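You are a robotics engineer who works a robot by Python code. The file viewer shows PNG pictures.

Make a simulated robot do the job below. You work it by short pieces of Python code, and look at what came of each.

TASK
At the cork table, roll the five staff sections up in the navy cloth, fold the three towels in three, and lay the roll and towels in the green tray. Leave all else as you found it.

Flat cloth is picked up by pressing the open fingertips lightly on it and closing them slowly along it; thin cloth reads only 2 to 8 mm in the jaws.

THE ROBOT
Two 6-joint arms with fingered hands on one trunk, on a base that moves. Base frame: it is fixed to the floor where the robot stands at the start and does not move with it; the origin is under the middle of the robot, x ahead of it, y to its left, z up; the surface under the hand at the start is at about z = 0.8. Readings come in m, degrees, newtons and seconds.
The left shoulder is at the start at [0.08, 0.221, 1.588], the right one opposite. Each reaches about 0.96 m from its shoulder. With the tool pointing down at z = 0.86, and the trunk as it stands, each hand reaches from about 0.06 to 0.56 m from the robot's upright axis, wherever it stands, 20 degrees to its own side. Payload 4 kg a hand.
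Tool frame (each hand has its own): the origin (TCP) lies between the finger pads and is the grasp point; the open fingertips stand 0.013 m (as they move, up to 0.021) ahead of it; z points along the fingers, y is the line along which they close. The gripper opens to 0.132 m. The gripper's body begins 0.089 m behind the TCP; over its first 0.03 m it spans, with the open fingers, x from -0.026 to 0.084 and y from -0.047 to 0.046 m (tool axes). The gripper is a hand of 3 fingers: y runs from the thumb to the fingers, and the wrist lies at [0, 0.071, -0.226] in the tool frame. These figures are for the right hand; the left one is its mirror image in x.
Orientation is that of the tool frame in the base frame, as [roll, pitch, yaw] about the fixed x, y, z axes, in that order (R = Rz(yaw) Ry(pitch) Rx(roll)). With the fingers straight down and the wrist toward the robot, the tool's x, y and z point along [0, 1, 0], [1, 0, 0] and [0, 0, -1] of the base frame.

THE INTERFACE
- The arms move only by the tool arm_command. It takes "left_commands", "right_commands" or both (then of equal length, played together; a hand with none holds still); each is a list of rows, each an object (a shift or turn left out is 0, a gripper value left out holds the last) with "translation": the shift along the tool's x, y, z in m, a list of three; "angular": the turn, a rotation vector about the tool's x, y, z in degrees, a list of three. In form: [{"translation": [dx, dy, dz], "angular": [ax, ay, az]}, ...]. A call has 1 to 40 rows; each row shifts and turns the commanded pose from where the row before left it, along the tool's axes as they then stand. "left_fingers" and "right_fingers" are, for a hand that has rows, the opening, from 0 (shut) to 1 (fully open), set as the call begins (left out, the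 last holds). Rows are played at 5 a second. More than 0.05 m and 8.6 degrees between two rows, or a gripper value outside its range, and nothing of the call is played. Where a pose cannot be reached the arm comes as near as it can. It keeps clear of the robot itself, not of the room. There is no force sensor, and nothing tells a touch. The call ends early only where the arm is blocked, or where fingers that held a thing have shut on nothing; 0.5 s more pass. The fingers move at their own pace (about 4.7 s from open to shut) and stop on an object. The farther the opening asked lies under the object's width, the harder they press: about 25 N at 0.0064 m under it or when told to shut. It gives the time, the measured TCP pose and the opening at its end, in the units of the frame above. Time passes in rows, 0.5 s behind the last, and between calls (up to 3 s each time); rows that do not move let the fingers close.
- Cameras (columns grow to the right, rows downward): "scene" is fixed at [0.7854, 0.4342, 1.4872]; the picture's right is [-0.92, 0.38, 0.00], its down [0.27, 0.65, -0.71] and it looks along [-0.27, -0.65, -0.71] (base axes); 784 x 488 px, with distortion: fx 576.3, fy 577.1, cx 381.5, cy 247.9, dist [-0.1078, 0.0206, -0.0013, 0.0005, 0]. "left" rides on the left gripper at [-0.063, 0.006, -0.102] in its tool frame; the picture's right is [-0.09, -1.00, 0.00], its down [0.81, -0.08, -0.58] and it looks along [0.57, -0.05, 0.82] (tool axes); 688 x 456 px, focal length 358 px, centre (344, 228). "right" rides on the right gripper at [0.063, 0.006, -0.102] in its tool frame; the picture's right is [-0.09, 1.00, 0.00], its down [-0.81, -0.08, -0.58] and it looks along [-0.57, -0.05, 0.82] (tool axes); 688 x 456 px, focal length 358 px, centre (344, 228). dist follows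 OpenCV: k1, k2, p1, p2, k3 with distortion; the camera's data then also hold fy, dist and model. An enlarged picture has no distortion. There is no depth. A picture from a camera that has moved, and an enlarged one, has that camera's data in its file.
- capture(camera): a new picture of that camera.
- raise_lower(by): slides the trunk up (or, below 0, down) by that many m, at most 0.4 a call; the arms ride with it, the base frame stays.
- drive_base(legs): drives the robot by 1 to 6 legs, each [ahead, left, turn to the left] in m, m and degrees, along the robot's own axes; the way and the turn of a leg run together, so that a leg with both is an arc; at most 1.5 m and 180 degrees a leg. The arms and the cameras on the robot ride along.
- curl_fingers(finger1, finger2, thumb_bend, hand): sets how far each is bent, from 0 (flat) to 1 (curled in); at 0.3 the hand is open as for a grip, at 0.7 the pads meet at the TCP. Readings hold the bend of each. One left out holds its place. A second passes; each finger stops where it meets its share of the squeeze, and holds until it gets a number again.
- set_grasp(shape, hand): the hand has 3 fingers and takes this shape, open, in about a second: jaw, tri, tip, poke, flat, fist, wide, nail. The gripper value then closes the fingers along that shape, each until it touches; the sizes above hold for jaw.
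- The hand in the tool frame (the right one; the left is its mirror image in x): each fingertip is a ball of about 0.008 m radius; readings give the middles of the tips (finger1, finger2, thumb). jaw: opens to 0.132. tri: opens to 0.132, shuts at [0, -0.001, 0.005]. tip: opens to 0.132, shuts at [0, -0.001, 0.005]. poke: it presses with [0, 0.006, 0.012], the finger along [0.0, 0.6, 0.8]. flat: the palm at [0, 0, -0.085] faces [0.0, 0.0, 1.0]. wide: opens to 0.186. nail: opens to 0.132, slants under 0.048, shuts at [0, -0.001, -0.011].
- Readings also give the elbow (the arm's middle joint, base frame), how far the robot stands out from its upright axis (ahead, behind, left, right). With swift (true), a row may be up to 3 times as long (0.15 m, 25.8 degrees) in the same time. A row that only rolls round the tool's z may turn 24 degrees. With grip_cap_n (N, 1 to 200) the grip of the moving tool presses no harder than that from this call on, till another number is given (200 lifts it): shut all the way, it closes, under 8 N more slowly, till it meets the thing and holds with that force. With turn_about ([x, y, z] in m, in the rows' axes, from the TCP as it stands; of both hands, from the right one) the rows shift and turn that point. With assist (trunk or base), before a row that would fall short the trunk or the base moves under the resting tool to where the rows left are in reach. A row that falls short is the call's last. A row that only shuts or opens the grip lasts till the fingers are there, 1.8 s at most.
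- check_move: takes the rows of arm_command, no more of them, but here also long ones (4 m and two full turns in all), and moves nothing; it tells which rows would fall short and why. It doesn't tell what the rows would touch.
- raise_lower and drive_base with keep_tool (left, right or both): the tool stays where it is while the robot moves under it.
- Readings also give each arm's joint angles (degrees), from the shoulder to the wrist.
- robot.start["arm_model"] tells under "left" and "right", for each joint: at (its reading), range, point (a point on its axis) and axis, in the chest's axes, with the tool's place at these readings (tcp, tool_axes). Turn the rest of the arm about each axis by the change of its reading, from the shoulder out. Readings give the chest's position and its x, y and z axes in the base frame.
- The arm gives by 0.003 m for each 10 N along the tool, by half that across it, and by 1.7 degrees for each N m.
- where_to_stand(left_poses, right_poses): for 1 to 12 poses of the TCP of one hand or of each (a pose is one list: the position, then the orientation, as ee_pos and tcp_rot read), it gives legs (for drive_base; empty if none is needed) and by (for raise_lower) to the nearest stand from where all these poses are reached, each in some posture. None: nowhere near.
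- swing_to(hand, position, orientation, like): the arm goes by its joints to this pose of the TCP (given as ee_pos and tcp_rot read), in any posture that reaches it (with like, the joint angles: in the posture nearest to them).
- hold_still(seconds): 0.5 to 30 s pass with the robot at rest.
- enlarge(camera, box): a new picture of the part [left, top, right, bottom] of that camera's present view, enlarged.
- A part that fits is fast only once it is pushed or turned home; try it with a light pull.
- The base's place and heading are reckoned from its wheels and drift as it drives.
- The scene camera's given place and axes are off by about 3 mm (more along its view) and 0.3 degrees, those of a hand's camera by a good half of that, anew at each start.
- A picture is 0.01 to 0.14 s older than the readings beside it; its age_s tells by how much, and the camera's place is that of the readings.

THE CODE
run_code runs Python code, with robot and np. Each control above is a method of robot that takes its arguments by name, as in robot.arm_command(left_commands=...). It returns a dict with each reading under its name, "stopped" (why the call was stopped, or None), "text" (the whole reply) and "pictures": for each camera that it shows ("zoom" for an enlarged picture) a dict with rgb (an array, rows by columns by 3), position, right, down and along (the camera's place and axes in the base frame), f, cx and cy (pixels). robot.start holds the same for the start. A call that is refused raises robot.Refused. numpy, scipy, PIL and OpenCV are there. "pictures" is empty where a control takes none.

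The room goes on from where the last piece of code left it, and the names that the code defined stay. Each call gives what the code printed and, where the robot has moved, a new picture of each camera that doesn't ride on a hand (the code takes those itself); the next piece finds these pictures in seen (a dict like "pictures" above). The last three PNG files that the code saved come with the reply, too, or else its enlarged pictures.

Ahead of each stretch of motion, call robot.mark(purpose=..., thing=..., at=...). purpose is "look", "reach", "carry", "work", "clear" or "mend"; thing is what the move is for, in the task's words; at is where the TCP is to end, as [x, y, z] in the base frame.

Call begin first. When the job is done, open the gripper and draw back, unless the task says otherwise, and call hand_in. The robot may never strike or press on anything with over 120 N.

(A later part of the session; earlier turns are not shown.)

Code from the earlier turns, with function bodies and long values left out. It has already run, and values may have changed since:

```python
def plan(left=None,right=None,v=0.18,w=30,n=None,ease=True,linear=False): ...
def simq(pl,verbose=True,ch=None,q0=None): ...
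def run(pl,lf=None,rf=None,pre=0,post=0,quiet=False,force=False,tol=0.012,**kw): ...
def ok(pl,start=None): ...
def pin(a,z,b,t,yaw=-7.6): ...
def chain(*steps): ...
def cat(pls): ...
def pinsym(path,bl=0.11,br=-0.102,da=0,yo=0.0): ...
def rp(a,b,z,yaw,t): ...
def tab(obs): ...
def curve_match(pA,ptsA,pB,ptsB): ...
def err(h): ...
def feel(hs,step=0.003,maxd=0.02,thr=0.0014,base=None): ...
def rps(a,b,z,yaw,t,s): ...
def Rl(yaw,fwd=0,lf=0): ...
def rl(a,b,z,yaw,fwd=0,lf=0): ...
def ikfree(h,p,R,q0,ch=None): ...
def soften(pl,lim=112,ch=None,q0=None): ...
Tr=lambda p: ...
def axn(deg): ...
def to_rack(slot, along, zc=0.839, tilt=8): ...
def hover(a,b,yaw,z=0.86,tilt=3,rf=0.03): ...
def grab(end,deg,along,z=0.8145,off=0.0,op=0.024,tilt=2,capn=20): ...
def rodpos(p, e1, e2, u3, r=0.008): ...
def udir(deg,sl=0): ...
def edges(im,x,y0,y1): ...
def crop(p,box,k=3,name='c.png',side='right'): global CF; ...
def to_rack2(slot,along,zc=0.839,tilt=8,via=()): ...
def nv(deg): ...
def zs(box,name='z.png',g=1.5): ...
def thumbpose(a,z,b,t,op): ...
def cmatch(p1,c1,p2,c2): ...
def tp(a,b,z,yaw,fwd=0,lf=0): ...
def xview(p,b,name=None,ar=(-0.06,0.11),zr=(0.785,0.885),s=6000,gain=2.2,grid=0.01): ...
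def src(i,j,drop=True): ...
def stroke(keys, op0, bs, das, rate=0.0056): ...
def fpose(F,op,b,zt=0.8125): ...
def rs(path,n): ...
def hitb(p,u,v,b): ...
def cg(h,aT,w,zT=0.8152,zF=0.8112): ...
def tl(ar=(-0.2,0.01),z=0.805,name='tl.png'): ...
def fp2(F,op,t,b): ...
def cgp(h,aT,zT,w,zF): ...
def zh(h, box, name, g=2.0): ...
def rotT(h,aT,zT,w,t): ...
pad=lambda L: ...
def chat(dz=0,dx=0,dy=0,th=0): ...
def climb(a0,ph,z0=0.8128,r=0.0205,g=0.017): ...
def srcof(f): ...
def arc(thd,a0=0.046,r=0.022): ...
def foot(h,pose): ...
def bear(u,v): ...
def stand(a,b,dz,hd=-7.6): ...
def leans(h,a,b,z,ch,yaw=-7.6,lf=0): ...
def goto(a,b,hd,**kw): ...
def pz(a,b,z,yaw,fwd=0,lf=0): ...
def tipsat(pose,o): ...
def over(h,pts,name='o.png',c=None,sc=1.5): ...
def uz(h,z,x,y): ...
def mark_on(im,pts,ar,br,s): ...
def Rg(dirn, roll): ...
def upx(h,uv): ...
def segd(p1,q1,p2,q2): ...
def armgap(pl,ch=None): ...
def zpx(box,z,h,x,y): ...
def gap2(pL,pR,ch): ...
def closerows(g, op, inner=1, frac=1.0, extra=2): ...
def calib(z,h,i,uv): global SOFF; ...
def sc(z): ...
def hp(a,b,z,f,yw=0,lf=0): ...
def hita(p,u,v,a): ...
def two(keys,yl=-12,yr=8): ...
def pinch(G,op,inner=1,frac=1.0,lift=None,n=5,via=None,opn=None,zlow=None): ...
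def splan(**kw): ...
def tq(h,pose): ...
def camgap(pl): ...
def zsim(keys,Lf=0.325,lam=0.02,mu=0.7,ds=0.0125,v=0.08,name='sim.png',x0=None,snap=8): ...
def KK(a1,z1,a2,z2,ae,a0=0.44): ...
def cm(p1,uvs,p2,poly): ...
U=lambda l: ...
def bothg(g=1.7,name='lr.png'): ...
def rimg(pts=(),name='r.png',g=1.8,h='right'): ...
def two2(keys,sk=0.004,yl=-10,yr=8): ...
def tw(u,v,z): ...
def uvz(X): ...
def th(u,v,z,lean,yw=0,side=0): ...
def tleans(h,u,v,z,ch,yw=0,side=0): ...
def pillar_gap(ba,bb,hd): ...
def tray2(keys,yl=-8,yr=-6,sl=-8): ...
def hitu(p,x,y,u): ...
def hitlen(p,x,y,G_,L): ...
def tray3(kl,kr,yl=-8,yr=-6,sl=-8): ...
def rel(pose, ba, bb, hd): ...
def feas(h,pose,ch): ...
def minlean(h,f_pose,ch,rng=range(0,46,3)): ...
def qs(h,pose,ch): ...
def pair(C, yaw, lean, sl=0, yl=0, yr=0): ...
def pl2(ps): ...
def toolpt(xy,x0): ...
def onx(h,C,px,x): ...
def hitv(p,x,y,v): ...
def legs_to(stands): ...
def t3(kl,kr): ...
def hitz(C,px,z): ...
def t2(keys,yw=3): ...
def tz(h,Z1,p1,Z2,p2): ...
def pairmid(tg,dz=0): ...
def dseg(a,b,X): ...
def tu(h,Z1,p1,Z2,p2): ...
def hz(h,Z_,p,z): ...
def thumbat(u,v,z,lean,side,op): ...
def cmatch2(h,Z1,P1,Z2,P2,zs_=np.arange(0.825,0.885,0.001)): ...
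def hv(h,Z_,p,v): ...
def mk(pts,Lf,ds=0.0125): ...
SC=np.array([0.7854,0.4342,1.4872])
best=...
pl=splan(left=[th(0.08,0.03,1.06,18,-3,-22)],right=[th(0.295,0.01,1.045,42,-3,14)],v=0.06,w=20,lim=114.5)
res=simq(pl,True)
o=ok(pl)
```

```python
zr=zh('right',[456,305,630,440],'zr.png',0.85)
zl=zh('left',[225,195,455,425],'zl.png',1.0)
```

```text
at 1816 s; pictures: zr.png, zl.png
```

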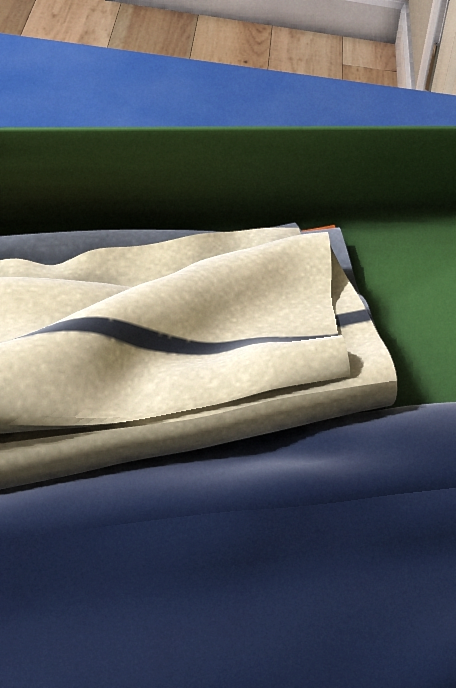

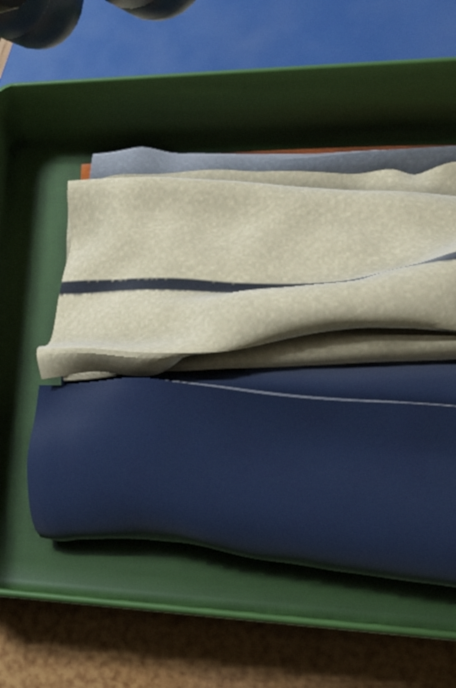

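Request:
hand_in()

```text
Handed in.
```

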